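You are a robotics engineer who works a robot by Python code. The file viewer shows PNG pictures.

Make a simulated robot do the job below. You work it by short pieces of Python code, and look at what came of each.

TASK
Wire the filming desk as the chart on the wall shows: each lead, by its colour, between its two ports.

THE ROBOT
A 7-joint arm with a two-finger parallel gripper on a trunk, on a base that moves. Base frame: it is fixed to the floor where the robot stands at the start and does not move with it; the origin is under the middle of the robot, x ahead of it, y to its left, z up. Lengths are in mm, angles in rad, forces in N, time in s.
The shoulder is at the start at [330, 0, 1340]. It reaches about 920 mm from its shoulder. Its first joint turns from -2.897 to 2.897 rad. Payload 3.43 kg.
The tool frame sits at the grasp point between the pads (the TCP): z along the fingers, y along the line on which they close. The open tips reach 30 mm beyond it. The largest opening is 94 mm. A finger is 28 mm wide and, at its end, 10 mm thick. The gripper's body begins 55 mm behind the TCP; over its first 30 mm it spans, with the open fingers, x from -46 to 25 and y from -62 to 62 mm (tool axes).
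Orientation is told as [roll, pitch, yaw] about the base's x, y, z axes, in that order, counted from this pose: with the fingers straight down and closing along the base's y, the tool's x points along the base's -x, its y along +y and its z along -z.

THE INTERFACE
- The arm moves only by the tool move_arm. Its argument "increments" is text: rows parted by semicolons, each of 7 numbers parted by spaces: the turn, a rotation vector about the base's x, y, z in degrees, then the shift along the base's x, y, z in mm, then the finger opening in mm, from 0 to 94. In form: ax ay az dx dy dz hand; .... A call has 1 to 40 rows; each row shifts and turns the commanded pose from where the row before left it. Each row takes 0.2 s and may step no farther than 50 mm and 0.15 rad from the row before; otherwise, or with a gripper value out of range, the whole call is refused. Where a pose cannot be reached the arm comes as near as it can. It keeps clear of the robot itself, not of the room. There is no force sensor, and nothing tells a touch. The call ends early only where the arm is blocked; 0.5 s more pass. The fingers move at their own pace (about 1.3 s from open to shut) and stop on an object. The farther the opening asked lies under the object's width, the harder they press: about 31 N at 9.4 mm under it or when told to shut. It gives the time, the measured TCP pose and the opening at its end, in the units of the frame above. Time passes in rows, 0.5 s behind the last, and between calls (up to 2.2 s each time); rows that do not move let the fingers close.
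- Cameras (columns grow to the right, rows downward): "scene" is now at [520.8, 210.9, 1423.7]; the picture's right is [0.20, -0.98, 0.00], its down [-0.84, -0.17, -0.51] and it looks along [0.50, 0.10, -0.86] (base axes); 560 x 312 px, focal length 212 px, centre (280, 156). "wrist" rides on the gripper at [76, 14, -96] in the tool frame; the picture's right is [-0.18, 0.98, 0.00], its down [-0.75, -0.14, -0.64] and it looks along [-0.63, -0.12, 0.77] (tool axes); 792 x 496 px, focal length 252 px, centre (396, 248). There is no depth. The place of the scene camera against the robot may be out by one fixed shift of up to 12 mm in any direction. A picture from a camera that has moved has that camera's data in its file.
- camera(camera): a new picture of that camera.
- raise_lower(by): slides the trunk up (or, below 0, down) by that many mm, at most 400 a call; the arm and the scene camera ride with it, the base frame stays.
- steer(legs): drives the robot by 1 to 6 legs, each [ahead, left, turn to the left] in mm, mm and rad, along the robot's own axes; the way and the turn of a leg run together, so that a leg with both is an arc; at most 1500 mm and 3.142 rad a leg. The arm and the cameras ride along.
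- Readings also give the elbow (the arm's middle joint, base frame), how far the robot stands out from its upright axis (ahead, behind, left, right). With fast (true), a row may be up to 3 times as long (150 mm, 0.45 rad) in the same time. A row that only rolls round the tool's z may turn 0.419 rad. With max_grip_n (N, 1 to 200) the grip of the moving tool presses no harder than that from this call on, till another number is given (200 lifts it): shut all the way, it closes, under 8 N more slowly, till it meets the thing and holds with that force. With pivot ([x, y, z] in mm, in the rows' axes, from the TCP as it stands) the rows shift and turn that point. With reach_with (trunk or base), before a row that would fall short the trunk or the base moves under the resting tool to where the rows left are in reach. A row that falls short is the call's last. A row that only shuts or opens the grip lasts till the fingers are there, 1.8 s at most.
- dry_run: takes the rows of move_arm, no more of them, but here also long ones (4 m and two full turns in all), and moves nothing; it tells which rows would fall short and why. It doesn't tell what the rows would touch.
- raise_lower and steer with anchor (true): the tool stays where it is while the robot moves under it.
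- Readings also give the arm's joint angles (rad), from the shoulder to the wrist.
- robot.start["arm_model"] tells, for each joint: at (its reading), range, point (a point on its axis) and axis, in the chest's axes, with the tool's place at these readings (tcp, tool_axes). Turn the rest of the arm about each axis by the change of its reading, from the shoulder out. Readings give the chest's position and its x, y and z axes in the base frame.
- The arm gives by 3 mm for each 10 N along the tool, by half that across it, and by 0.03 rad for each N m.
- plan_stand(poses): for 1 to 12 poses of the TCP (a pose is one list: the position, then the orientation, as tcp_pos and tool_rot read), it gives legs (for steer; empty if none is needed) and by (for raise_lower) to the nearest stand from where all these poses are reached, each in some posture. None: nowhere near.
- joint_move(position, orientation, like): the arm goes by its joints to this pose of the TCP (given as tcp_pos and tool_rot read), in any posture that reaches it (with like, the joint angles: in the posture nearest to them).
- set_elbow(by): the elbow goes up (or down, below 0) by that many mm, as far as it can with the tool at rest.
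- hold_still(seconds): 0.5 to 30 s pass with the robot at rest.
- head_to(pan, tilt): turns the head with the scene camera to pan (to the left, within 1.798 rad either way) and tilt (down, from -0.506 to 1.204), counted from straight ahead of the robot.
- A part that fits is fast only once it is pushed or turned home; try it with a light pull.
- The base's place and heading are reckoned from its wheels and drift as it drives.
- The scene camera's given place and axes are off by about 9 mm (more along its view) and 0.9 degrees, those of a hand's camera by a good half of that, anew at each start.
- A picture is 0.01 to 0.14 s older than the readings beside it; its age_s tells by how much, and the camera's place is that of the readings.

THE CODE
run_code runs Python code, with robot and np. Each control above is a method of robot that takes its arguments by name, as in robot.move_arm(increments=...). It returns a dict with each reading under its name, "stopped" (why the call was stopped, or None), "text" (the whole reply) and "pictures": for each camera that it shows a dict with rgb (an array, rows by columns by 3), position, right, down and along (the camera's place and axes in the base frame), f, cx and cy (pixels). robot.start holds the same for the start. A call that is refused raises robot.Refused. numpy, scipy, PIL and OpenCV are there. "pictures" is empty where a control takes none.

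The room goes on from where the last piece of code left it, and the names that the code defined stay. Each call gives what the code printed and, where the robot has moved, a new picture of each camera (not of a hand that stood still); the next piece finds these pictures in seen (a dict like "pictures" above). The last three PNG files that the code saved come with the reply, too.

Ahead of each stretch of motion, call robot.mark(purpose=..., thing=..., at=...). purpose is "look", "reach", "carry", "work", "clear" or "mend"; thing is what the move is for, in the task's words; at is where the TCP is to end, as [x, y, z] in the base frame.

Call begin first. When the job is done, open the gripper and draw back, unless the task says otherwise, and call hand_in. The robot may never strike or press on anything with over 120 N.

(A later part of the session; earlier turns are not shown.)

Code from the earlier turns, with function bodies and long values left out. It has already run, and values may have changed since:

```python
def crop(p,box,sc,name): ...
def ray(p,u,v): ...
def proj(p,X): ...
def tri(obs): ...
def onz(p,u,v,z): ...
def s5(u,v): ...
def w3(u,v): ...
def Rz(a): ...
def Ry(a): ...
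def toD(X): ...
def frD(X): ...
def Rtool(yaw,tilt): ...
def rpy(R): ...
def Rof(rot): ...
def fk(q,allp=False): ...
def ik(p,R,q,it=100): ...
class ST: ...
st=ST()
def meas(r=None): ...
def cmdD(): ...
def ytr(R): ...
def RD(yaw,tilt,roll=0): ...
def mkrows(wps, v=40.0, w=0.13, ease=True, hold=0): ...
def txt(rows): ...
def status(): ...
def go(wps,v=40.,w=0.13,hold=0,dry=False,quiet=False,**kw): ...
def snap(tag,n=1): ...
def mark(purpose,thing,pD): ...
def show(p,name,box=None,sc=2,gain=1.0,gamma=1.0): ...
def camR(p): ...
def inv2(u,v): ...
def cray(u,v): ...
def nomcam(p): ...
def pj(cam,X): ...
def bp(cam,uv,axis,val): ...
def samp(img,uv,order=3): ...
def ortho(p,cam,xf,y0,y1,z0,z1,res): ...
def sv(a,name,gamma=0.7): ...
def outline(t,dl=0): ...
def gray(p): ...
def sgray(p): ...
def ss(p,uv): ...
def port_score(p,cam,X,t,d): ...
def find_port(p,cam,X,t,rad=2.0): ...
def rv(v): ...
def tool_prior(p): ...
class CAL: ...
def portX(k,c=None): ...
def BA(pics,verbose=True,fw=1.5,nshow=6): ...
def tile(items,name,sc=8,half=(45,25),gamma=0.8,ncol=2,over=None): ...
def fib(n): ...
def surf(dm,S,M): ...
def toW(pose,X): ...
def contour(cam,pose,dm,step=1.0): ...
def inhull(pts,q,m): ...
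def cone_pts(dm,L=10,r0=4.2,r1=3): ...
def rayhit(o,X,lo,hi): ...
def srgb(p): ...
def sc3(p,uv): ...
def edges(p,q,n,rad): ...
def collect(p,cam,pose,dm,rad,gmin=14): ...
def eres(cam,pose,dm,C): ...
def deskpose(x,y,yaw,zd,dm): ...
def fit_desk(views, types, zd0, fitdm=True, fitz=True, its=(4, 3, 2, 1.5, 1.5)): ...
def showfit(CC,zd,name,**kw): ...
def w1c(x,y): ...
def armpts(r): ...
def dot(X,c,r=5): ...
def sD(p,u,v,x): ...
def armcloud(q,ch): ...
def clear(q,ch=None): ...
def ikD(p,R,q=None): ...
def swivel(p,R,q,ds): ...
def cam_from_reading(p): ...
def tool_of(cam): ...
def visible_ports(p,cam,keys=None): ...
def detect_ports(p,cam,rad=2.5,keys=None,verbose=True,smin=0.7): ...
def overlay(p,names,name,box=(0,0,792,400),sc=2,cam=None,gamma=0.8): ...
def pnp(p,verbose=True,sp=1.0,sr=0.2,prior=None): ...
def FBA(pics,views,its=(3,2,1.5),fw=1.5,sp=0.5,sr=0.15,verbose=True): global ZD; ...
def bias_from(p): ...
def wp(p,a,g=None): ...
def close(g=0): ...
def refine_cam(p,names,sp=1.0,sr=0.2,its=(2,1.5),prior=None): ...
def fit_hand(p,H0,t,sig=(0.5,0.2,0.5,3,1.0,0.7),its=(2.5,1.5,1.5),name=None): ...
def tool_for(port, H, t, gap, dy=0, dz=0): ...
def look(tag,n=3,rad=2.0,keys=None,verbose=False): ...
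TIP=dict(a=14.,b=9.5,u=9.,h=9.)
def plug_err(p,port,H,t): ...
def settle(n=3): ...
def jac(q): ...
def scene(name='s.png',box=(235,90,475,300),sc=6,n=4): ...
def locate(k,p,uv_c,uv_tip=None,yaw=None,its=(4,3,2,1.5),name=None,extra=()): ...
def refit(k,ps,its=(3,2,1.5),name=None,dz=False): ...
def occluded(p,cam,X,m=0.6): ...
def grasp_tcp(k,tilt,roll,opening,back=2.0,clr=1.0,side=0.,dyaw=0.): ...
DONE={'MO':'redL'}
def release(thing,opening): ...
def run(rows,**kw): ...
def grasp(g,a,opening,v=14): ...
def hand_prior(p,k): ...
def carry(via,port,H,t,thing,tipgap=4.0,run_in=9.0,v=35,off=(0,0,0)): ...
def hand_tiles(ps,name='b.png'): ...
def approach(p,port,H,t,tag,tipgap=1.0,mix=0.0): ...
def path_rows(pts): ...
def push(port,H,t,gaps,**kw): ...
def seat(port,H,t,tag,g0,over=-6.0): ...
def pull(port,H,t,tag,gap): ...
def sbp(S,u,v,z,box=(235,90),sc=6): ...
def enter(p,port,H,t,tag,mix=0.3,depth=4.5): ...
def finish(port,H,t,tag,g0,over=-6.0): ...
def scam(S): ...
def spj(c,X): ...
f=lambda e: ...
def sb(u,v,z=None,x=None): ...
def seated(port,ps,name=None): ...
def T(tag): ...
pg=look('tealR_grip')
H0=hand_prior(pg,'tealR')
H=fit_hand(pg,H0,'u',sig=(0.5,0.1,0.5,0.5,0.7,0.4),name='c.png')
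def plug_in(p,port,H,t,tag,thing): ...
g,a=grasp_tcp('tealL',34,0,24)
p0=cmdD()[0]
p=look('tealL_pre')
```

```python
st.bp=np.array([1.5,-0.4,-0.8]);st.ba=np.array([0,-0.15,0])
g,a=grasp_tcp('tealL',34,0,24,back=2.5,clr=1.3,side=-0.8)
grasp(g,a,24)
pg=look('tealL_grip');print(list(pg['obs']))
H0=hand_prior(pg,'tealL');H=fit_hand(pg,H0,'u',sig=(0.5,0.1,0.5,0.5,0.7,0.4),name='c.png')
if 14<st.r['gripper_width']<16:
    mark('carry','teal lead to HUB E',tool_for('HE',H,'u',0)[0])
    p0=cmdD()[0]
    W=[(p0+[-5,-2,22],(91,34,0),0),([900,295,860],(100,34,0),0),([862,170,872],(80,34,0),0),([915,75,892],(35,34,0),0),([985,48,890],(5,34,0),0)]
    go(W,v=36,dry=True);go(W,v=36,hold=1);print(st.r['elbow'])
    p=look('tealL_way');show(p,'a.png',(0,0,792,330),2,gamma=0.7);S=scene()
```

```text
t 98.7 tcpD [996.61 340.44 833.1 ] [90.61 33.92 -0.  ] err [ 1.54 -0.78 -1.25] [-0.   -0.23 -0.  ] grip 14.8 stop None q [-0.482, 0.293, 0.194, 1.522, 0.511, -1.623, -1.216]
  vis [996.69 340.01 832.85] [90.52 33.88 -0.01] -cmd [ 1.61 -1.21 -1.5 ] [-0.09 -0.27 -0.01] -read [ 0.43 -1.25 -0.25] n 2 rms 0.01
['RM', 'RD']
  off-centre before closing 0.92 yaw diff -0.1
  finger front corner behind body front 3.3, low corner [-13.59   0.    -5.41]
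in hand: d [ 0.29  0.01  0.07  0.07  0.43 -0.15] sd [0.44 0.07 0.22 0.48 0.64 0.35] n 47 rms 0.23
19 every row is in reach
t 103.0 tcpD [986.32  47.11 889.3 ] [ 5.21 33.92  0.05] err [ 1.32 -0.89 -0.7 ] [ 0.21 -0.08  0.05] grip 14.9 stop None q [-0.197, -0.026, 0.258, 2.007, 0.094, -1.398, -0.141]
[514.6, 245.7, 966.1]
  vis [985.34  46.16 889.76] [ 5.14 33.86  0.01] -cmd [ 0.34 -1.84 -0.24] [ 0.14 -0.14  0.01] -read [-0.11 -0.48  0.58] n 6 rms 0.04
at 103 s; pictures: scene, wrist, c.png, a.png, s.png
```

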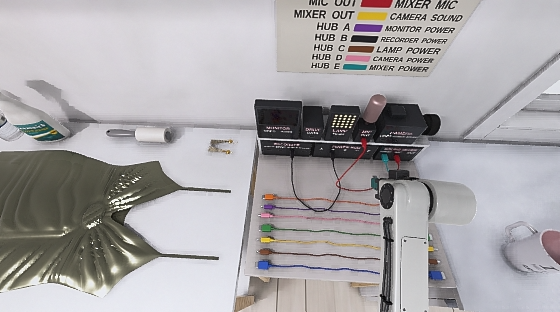

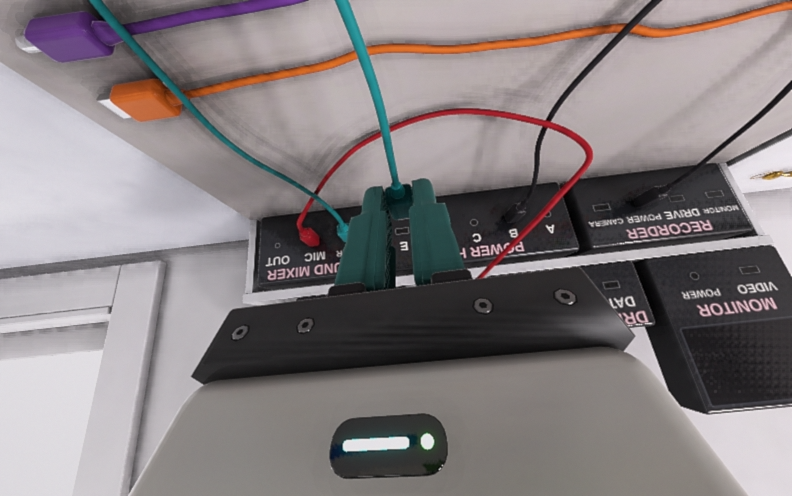

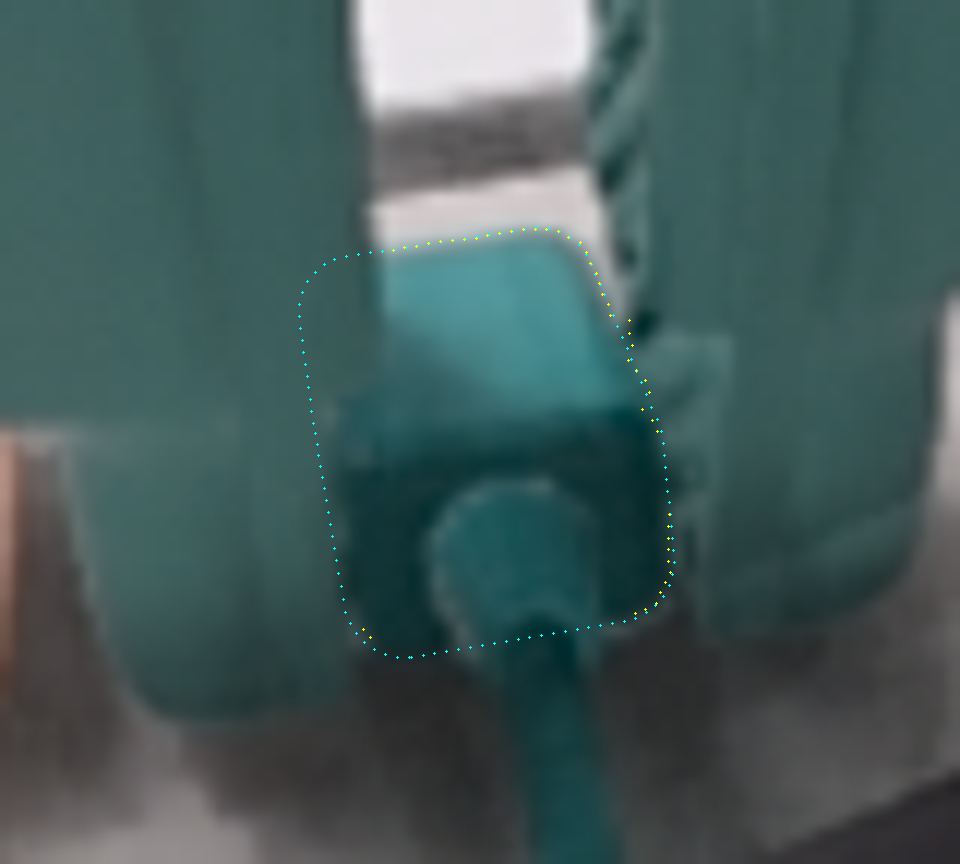

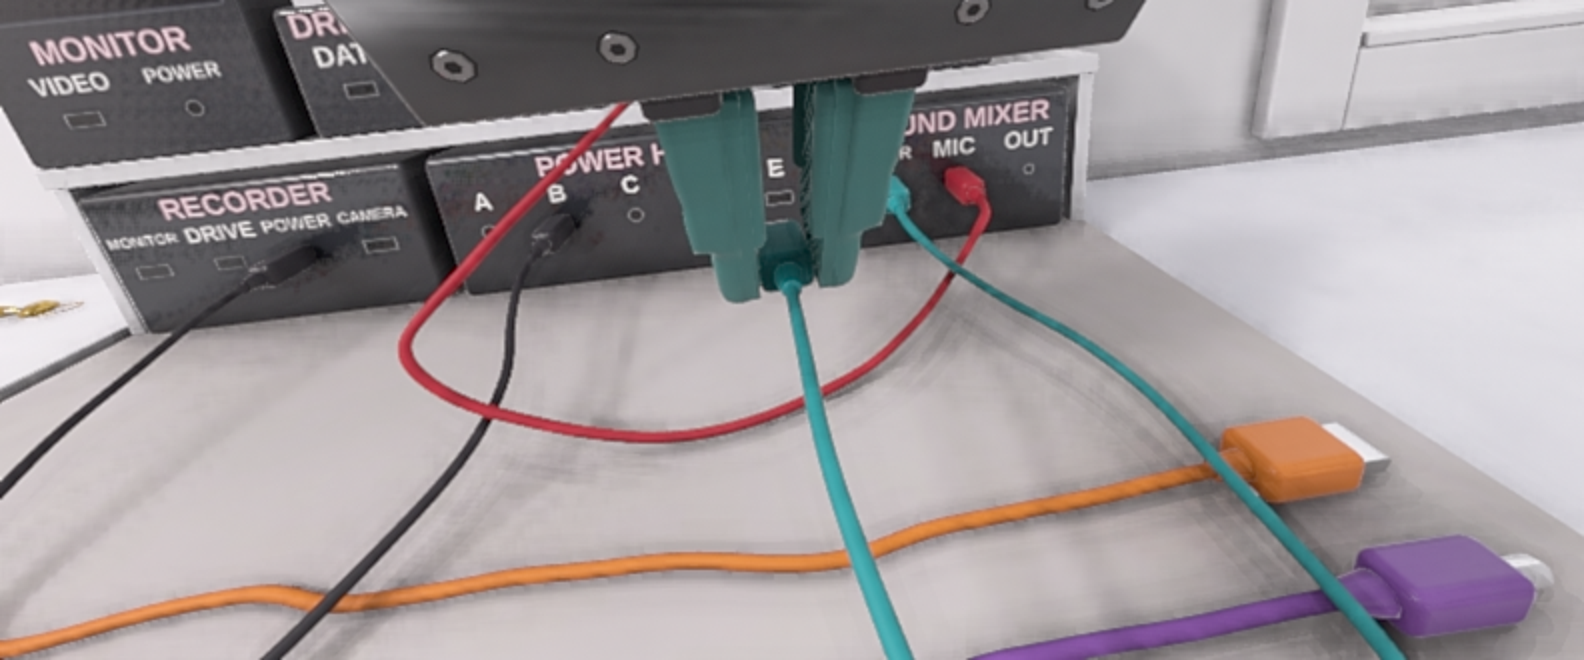

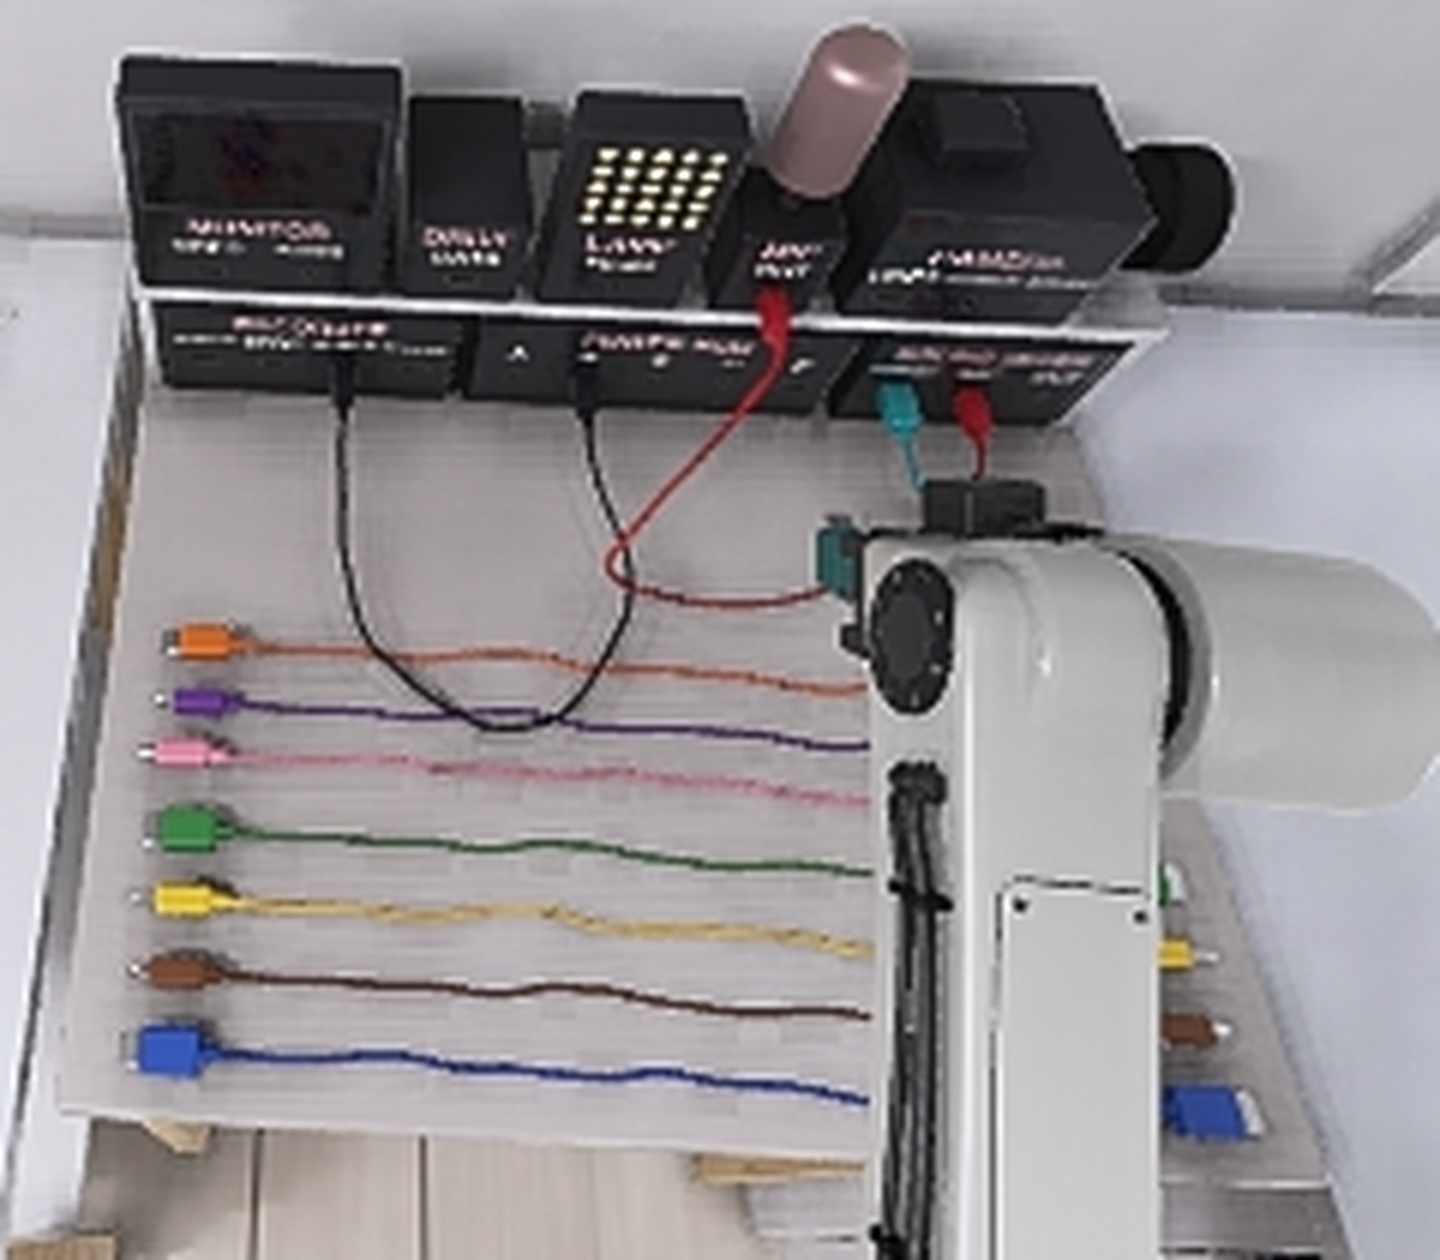

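```python
st.bp=np.array([0.7,-0.6,-1.0]);st.ba=np.array([0,-0.1,0])
carry([([1035,46,880],(0,34,0),0)],'HE',H,'u','teal lead to HUB E',tipgap=3.5,run_in=7,v=28,off=np.array([0,0,1.5]))
p=look('tealL_hov');plug_err(p,'HE',H,'u');hand_tiles([pg,p]);print(list(p['obs']))
show(p,'a.png',(0,0,792,330),2,gamma=0.7)
```

```text
rows 9
t 105.0 tcpD [1074.51   45.44  862.3 ] [-0.14 34.15 -0.24] err [ 0.99 -2.25 -3.24] [-0.42 -0.26 -0.17] grip 14.9 stop None q [-0.182, 0.195, 0.248, 1.656, -0.007, -1.25, -0.079]
  vis [1074.4    45.4   864.12] [-0.08 34.17 -0.25] -cmd [ 0.88 -2.3  -1.42] [-0.37 -0.24 -0.18] -read [-0.57 -0.21  1.23] n 5 rms 0.03
  HE: tip [-3.39 -2.04 -0.52] gap 12.39 yaw -0.37 pitch -0.14 roll -0.18
['RC', 'HA', 'HC', 'HD', 'XO']
at 105 s; pictures: scene, wrist, b.png, a.png
```

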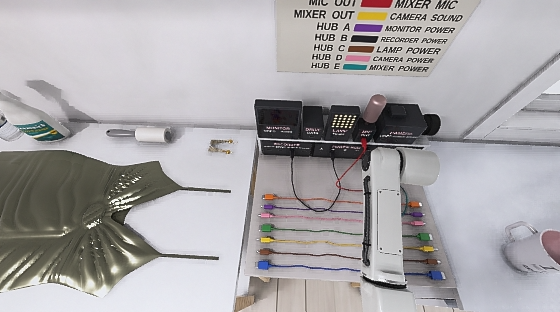

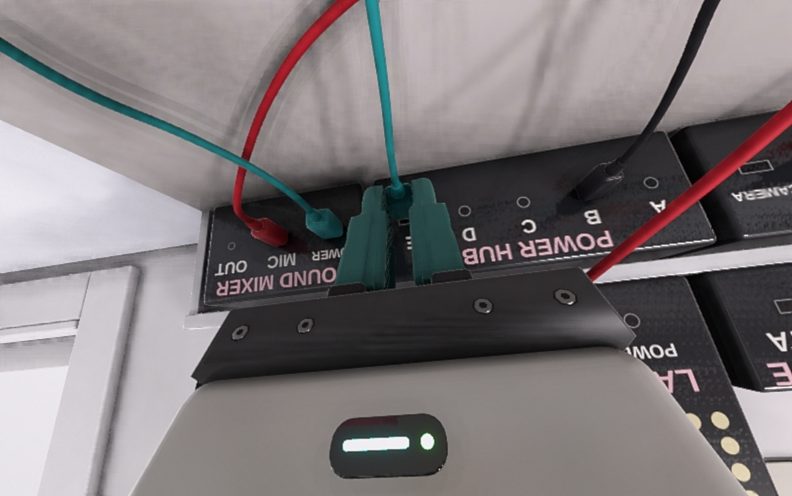

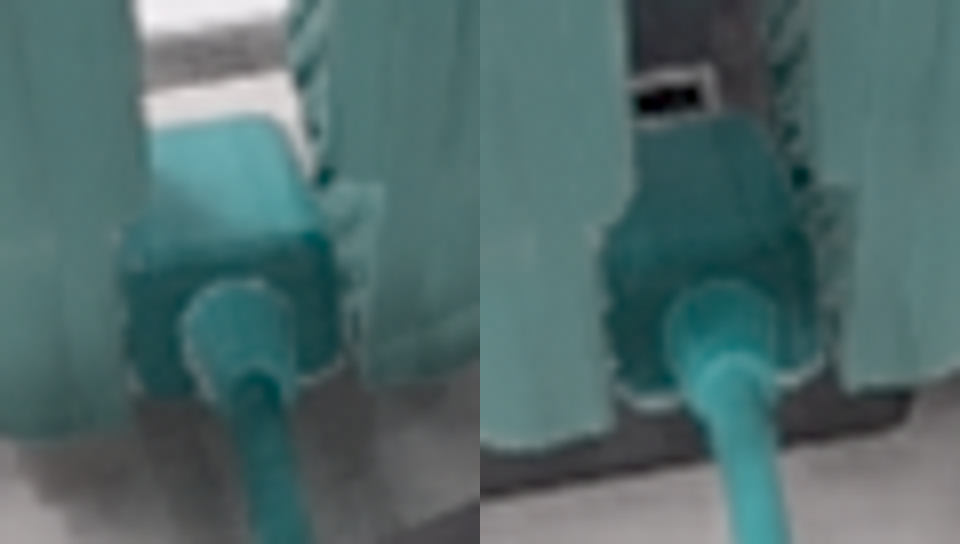

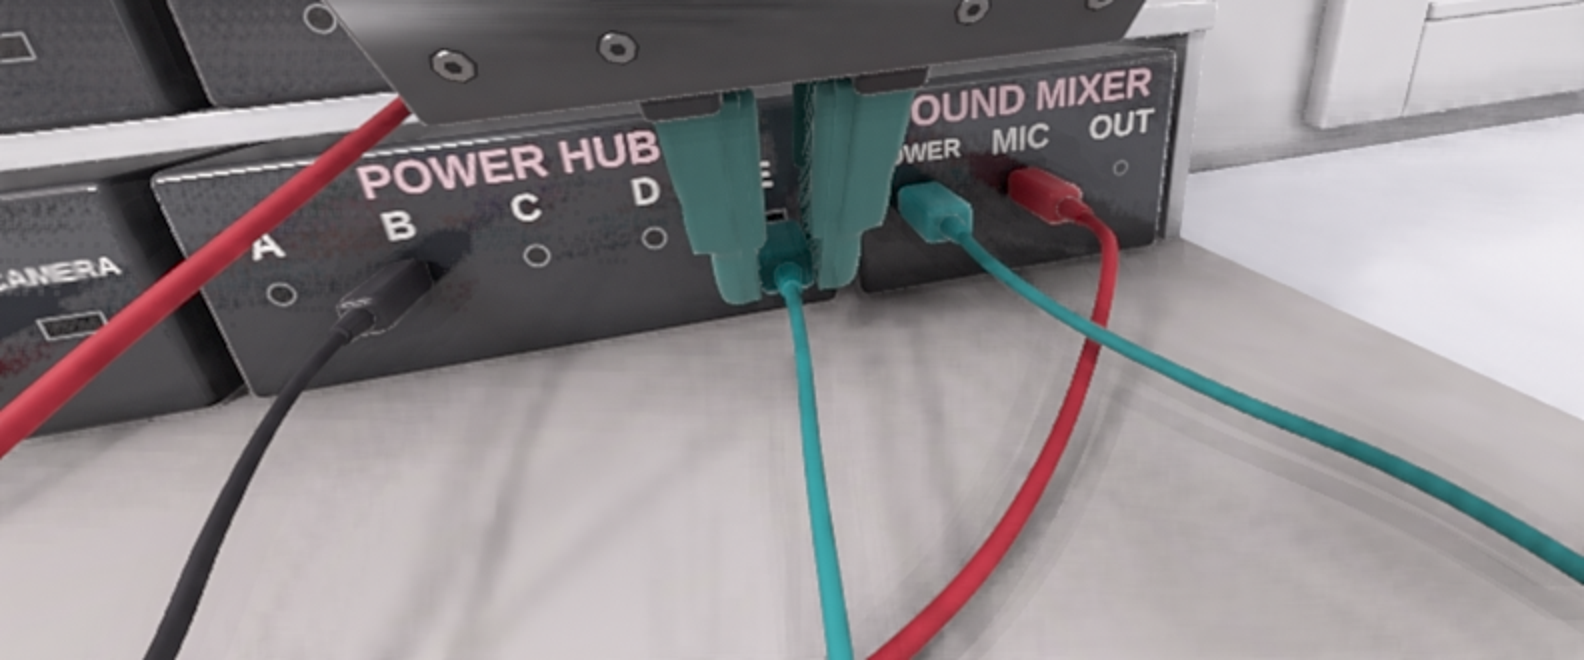

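```python
plug_in(p,'HE',H,'u','tealL','teal lead into HUB E')
S=scene()
```

```text
HE: tip [-3.39 -2.04 -0.52] gap 12.39 yaw -0.37 pitch -0.14 roll -0.18
t 105.9 tcpD [1075.26   45.98  863.6 ] [ 0.39 34.78  0.28] err [-0.15 -2.82 -2.21] [-0.26  0.23  0.17] grip 14.9 stop None q [-0.178, 0.197, 0.25, 1.655, 0.009, -1.243, -0.089]
  vis [1075.71   46.23  863.39] [ 0.37 34.76  0.25] -cmd [ 0.3  -2.57 -2.42] [-0.28  0.22  0.14] -read [0.06 0.01 0.08] n 3 rms 0.04
  HE: tip [-1.8  -0.66 -0.82] gap 10.80 yaw 0.08 pitch 0.45 roll 0.32
  HE: tip [-1.8  -0.66 -0.82] gap 10.80 yaw 0.08 pitch 0.45 roll 0.32
t 107.3 tcpD [1080.76   47.97  865.1 ] [ 0.37 33.75 -0.33] err [-1.   -1.45 -1.51] [-0.22 -0.48 -0.22] grip 14.9 stop None q [-0.229, 0.223, 0.307, 1.632, -0.014, -1.257, -0.101]
  vis [1080.59   47.48  865.03] [ 0.4  33.8  -0.26] -cmd [-1.18 -1.95 -1.58] [-0.2  -0.43 -0.15] -read [-0.07 -0.31  0.75] n 4 rms 0.04
  HE: tip [2.63 0.36 0.13] gap 6.37 yaw 0.11 pitch -0.51 roll -0.19
t 108.4 tcpD [1086.75   48.09  863.7 ] [ 0.41 33.12 -0.19] err [-5.51 -1.36 -2.91] [-0.18 -1.11 -0.08] grip 14.9 stop None q [-0.222, 0.251, 0.305, 1.6, -0.019, -1.264, -0.108]
  vis [1087.6    47.32  865.45] [ 0.37 33.12 -0.23] -cmd [-4.67 -2.13 -1.16] [-0.23 -1.11 -0.11] -read [ 0.69 -0.51  1.02] n 4 rms 0.05
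  HE: tip [9.31 0.17 0.06] gap -0.31 yaw 0.07 pitch -1.19 roll -0.16
t 109.1 tcpD [1087.01   48.75  863.5 ] [ 0.44 34.09 -0.14] err [ 2.14 -0.68 -3.11] [-0.15 -0.14 -0.03] grip 14.9 stop None q [-0.223, 0.237, 0.305, 1.613, -0.016, -1.246, -0.105]
  vis [1087.12   47.35  864.92] [ 0.33 34.06 -0.26] -cmd [ 2.24 -2.08 -1.69] [-0.27 -0.18 -0.14] -read [ 0.3  -1.    0.96] n 4 rms 0.05
  HE: tip [9.28 0.17 0.2 ] gap -0.28 yaw 0.04 pitch -0.25 roll -0.19
at 109 s; pictures: scene, wrist, b.png, s.png
```

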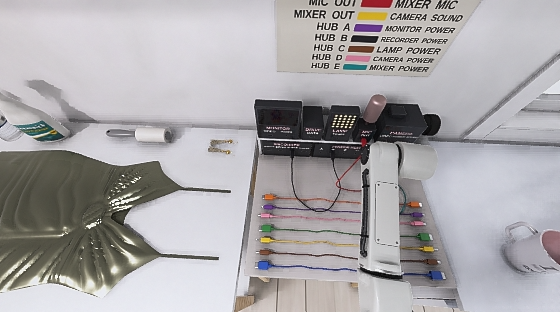

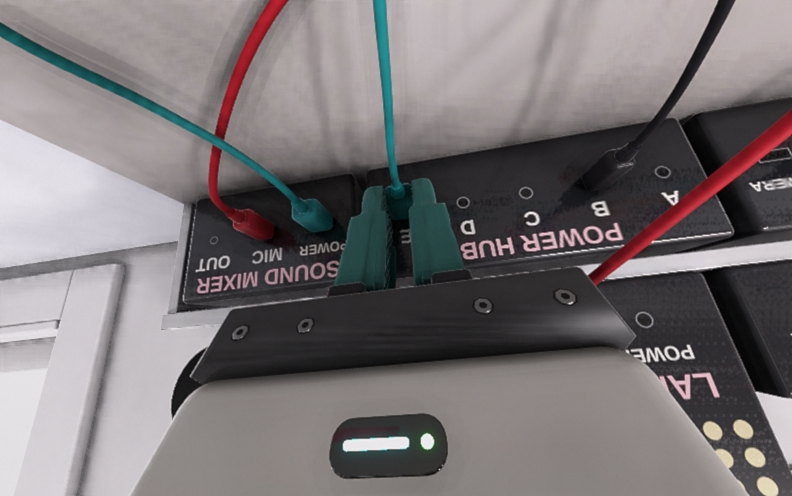

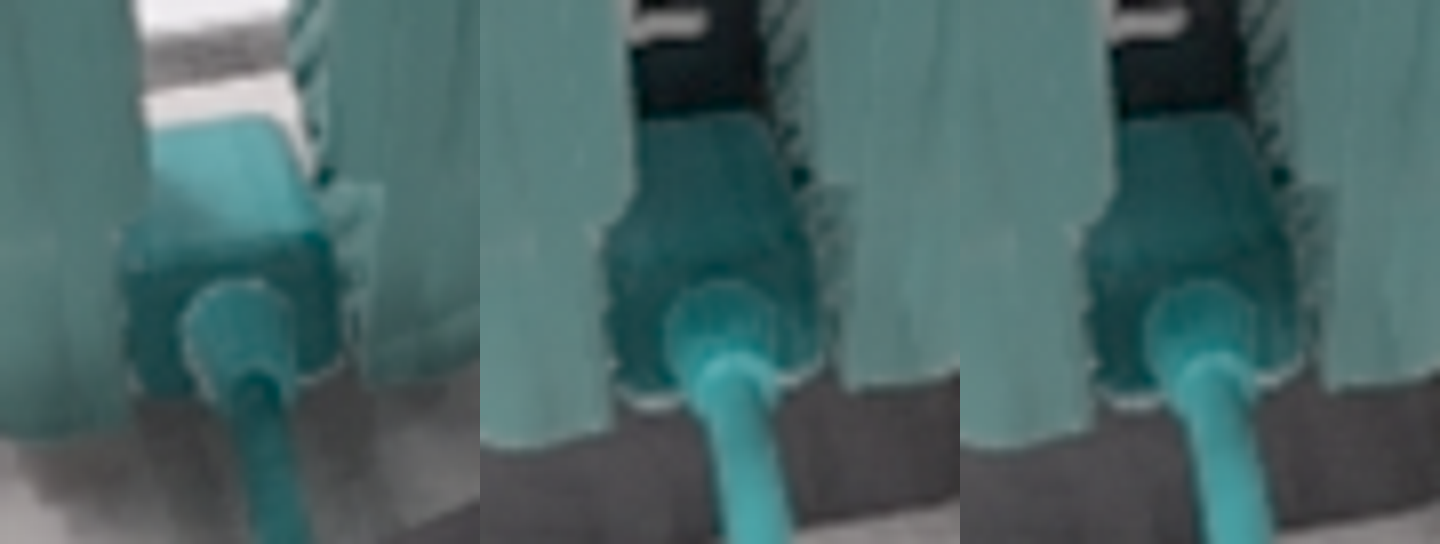

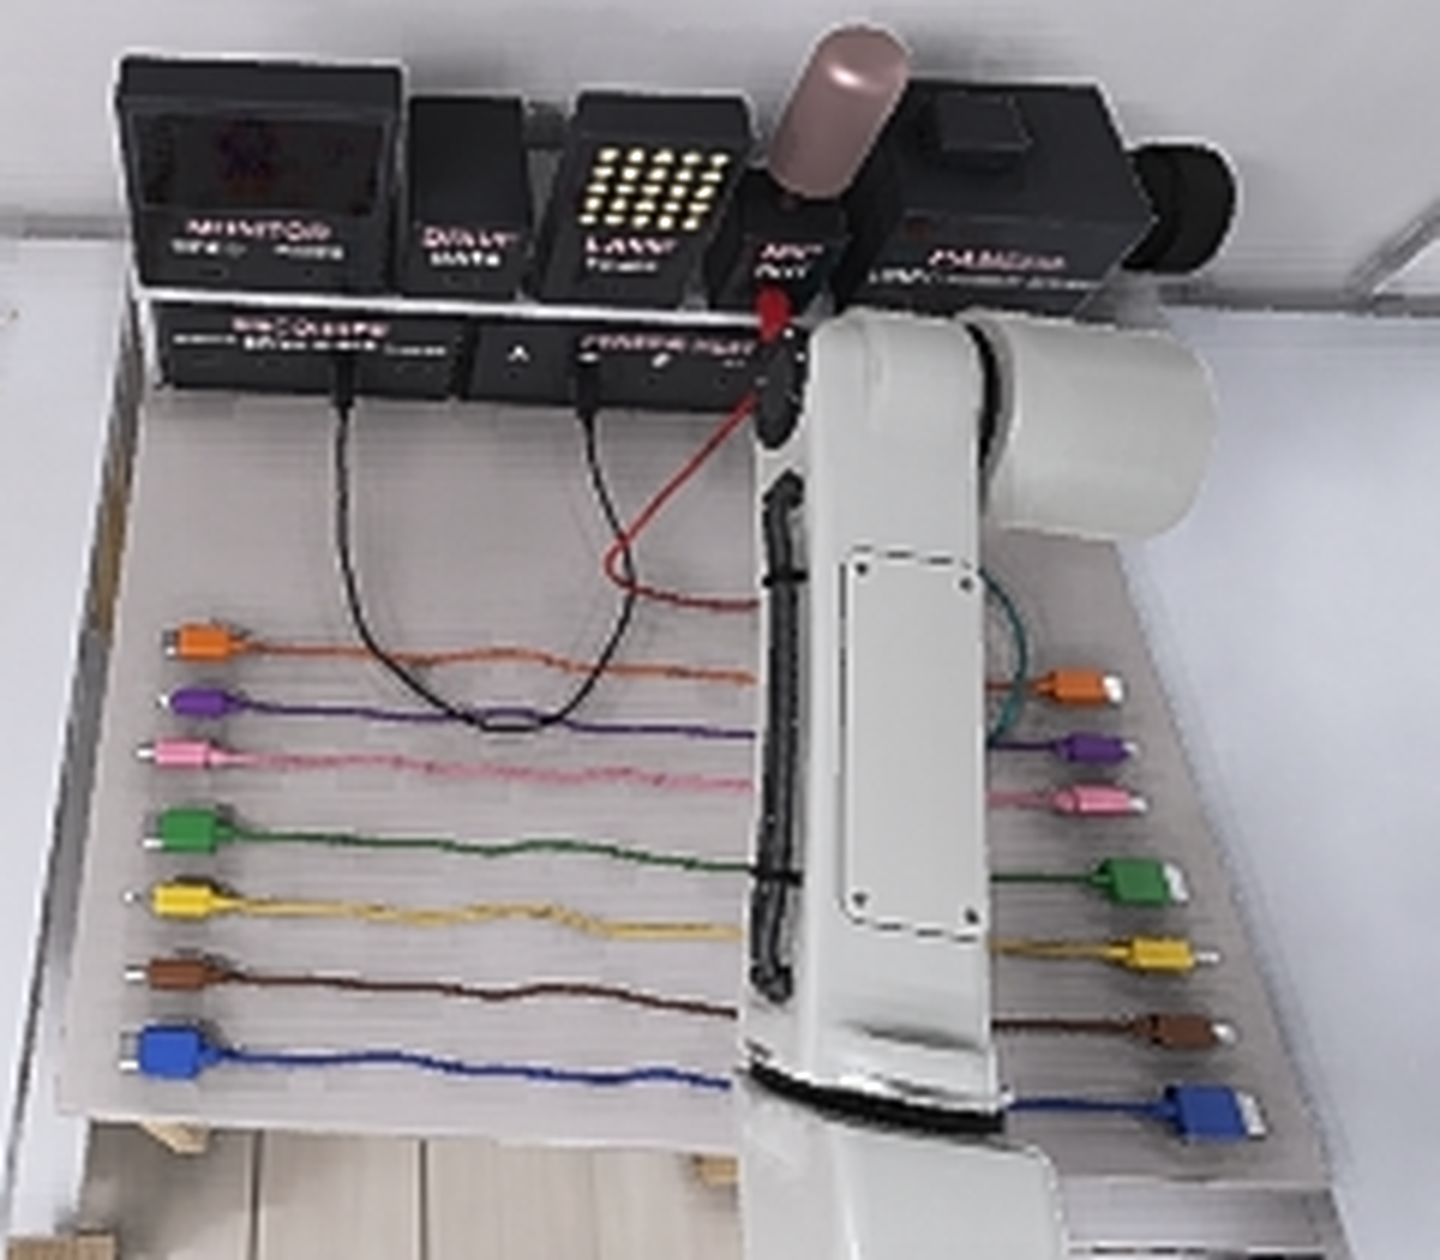

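```python
DONE['HE']='tealL'
release('teal lead at HUB E',23)
st.bp=np.array([1.2,-0.6,-1.0]);st.ba=np.array([0,-0.15,0])
g,a=grasp_tcp('orangeL',30,0,24);print(g,a)
mark('reach','orange lead, left plug',g)
p0=cmdD()[0]
go([(p0+[-26,-2,30],(0,34,0),23),([985,70,945],(18,32,0),24),([958,255,920],(68,30,0),24),wp(g+[0,-6,26],a,24)],v=42,hold=1)
print(clear(st.r['joint angles']),st.r['elbow'])
p=look('orangeL_pre');refit('orangeL',[p],its=(4,3,2,1.5),name='b.png');overlay(p,['orangeL','purpleL'],'a.png',(100,20,700,320),2)
S=scene()
```

```text
t 110.0 tcpD [1084.98   48.    867.  ] [ 0.38 34.26 -0.24] err [ 0.11 -1.43  0.39] [-0.22  0.03 -0.12] grip 22.8 stop None q [-0.225, 0.234, 0.305, 1.621, -0.016, -1.25, -0.103]
[965.15 342.35 833.53] [90.71 30.    0.  ]
t 113.6 tcpD [963.04 334.93 860.8 ] [90.81 29.97  0.05] err [-0.91 -2.02  0.27] [ 0.1  -0.18  0.05] grip 22.8 stop None q [-0.393, 0.209, 0.024, 1.726, 0.49, -1.719, -1.091]
(np.float64(100.0), array([1020.,  222., 1039.]), array([ 965.,  233., 1038.]), np.float64(927.0)) [577.7, 309.8, 985.9]
  vis [963.92 334.34 860.91] [90.74 29.97 -0.01] -cmd [-0.03 -2.61  0.38] [ 0.02 -0.18 -0.01] -read [ 0.57 -0.9  -0.4 ] n 3 rms 0.01
   orangeL [964.52 358.5   91.02  -0.  ] [(94, 0.29)]
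at 114 s; pictures: scene, wrist, b.png, a.png, s.png
```

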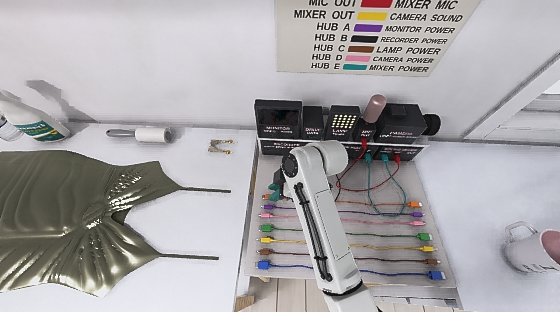

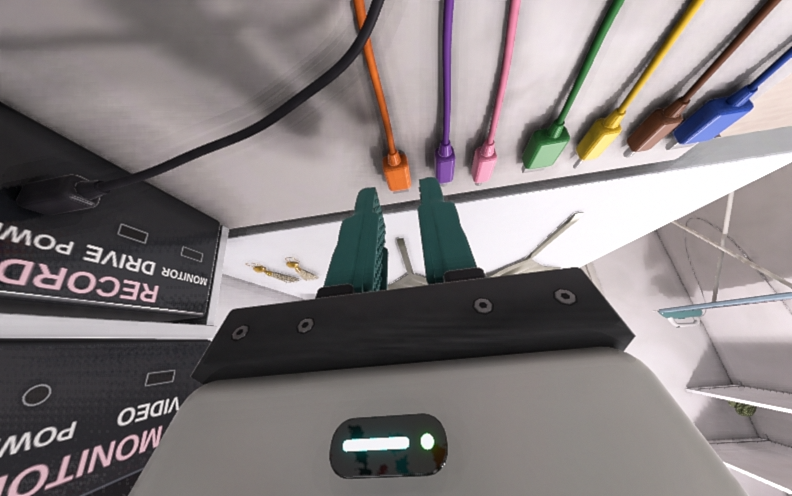

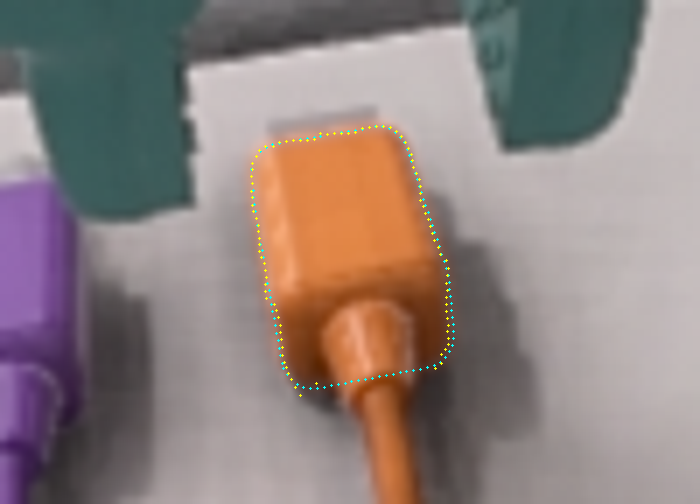

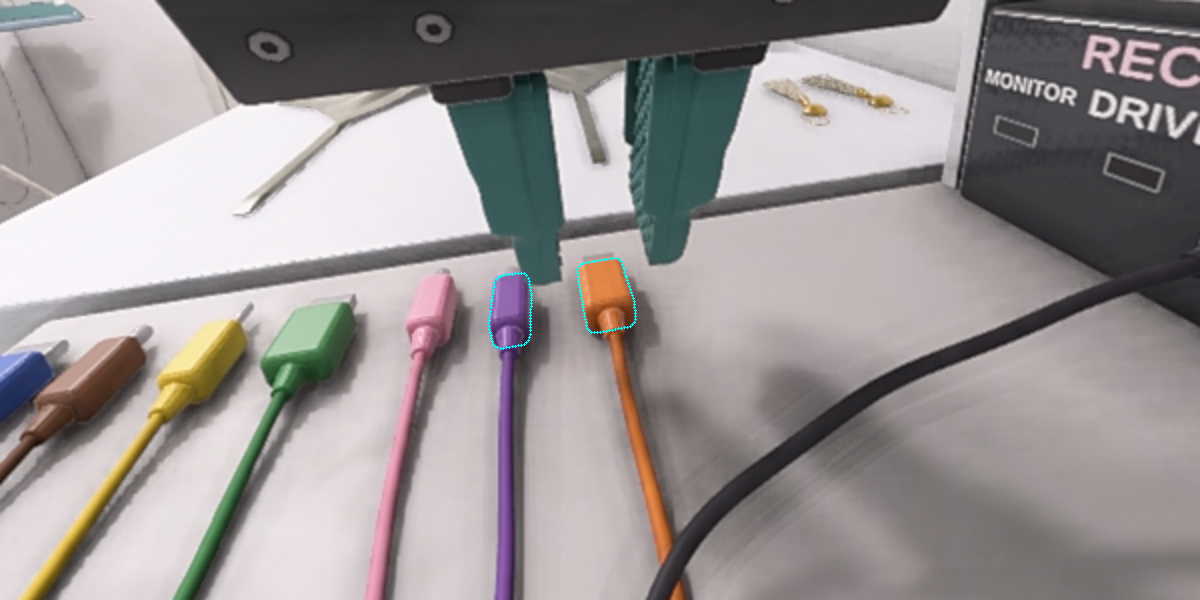

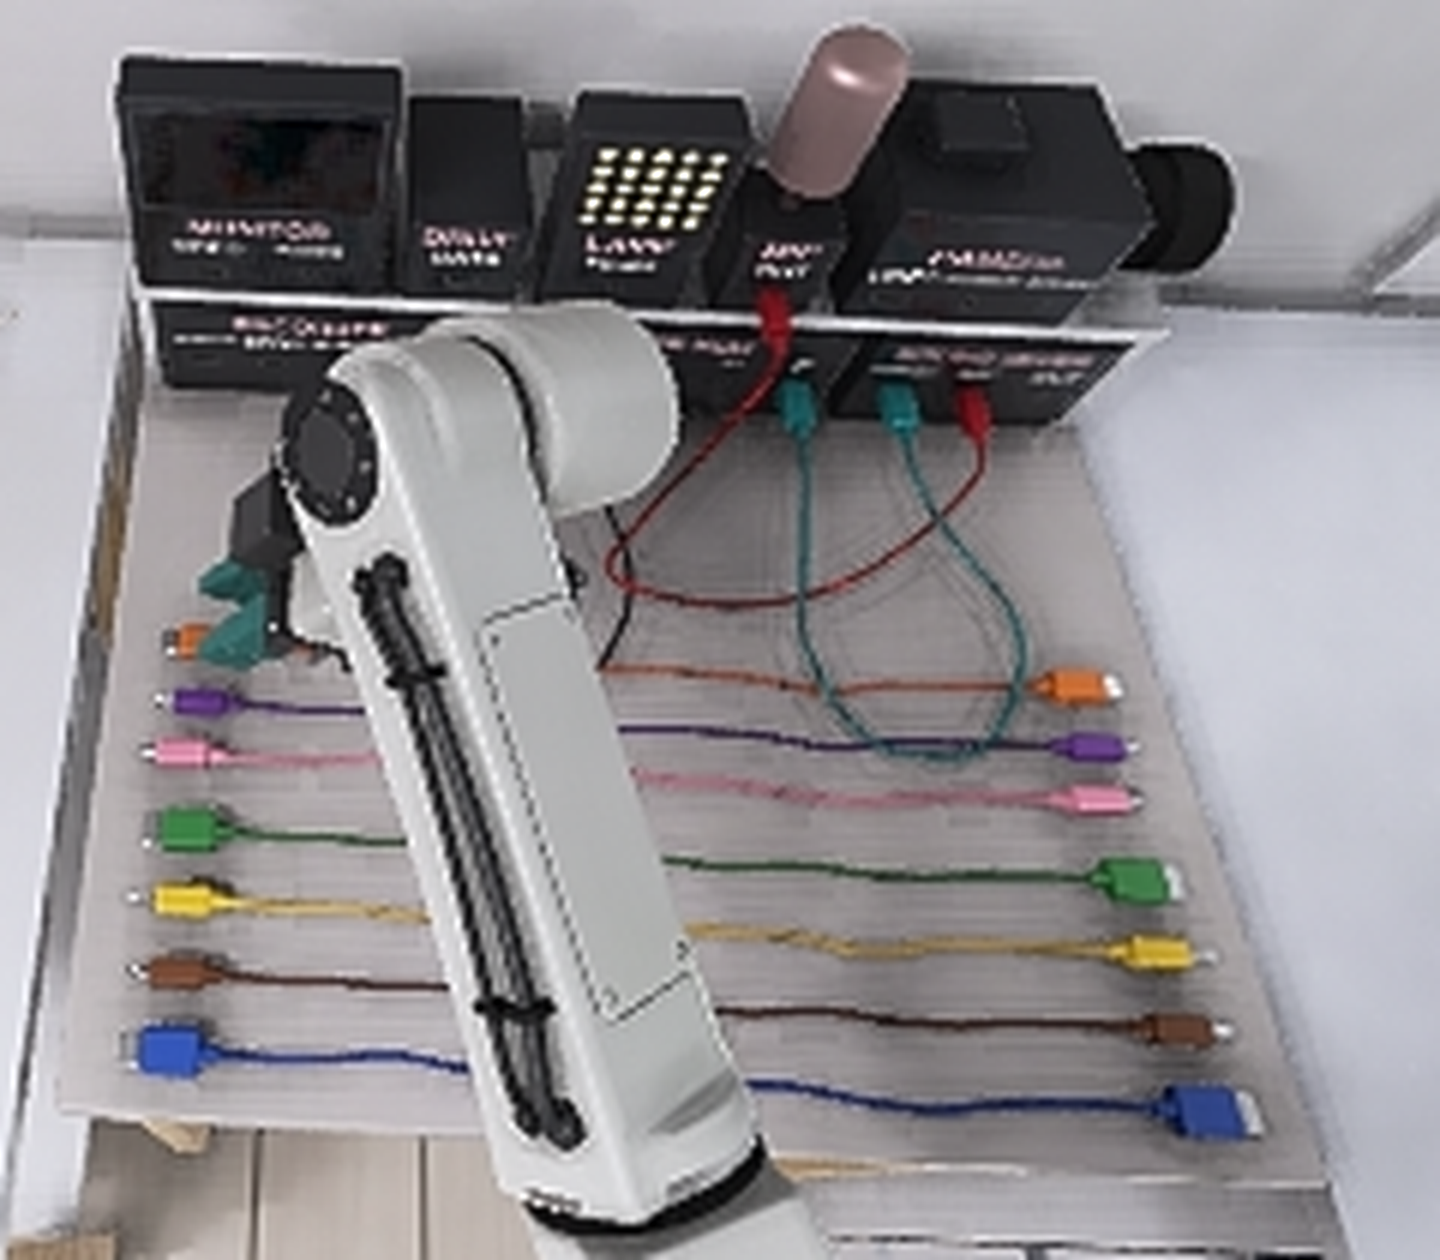

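```python
st.bp=np.array([0.6,-1.5,-0.4]);st.ba=np.array([0,-0.15,0])
g,a=grasp_tcp('orangeL',30,0,24,back=2.5,clr=1.3,side=-0.5)
grasp(g,a,24)
pg=look('orangeL_grip');print(list(pg['obs']))
H0=hand_prior(pg,'orangeL');H=fit_hand(pg,H0,'u',sig=(0.5,0.1,0.5,0.5,0.7,0.4))
if 14<st.r['gripper_width']<16:
    st.bp=np.array([0.9,-0.8,-0.8]);st.ba=np.array([0,-0.1,0])
    p0=cmdD()[0]
    carry([(p0+[6,-2,20],(86,30,0),0),([1020,334,866],(35,30,0),0)],'RD',H,'u','orange lead to RECORDER DRIVE',tipgap=3.5,run_in=7)
    p=look('orangeL_hov');plug_err(p,'RD',H,'u');hand_tiles([pg,p]);print(list(p['obs']))
    show(p,'a.png',(0,0,792,330),2,gamma=0.7);S=scene()
```

```text
t 115.6 tcpD [965.13 340.29 833.9 ] [91.21 30.08  0.05] err [ 0.42 -3.09 -0.33] [ 0.18 -0.07  0.05] grip 14.8 stop None q [-0.394, 0.211, 0.016, 1.641, 0.487, -1.646, -1.126]
  vis [965.8  339.99 833.64] [91.17 30.02  0.04] -cmd [ 1.09 -3.4  -0.6 ] [ 0.14 -0.13  0.04] -read [ 0.31 -0.29 -0.48] n 2 rms 0.03
['RM', 'RD']
  off-centre before closing 0.90 yaw diff 0.1
  finger front corner behind body front 4.4, low corner [-15.64   0.    -4.9 ]
in hand: d [-0.13  0.04 -0.06  0.19 -0.9  -0.79] sd [0.39 0.07 0.24 0.5  0.57 0.51] n 57 rms 0.44
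rows 18
t 119.6 tcpD [1074.45  330.22  866.  ] [ 0.91 29.28 -0.15] err [ 0.55 -1.5  -0.64] [-0.01  0.05  0.03] grip 14.4 stop None q [-0.632, 0.346, 0.098, 1.415, -0.286, -1.314, 0.522]
  vis [1075.24  330.2   866.24] [ 0.91 29.3  -0.16] -cmd [ 1.34 -1.52 -0.4 ] [-0.01  0.08  0.02] -read [0.16 0.26 0.09] n 5 rms 0.06
  RD: tip [-2.97 -0.72  0.53] gap 11.97 yaw -0.01 pitch 0.18 roll 0.02
['LP', 'RC', 'HA', 'HC', 'HD']
at 120 s; pictures: scene, wrist, b.png, a.png, s.png
```

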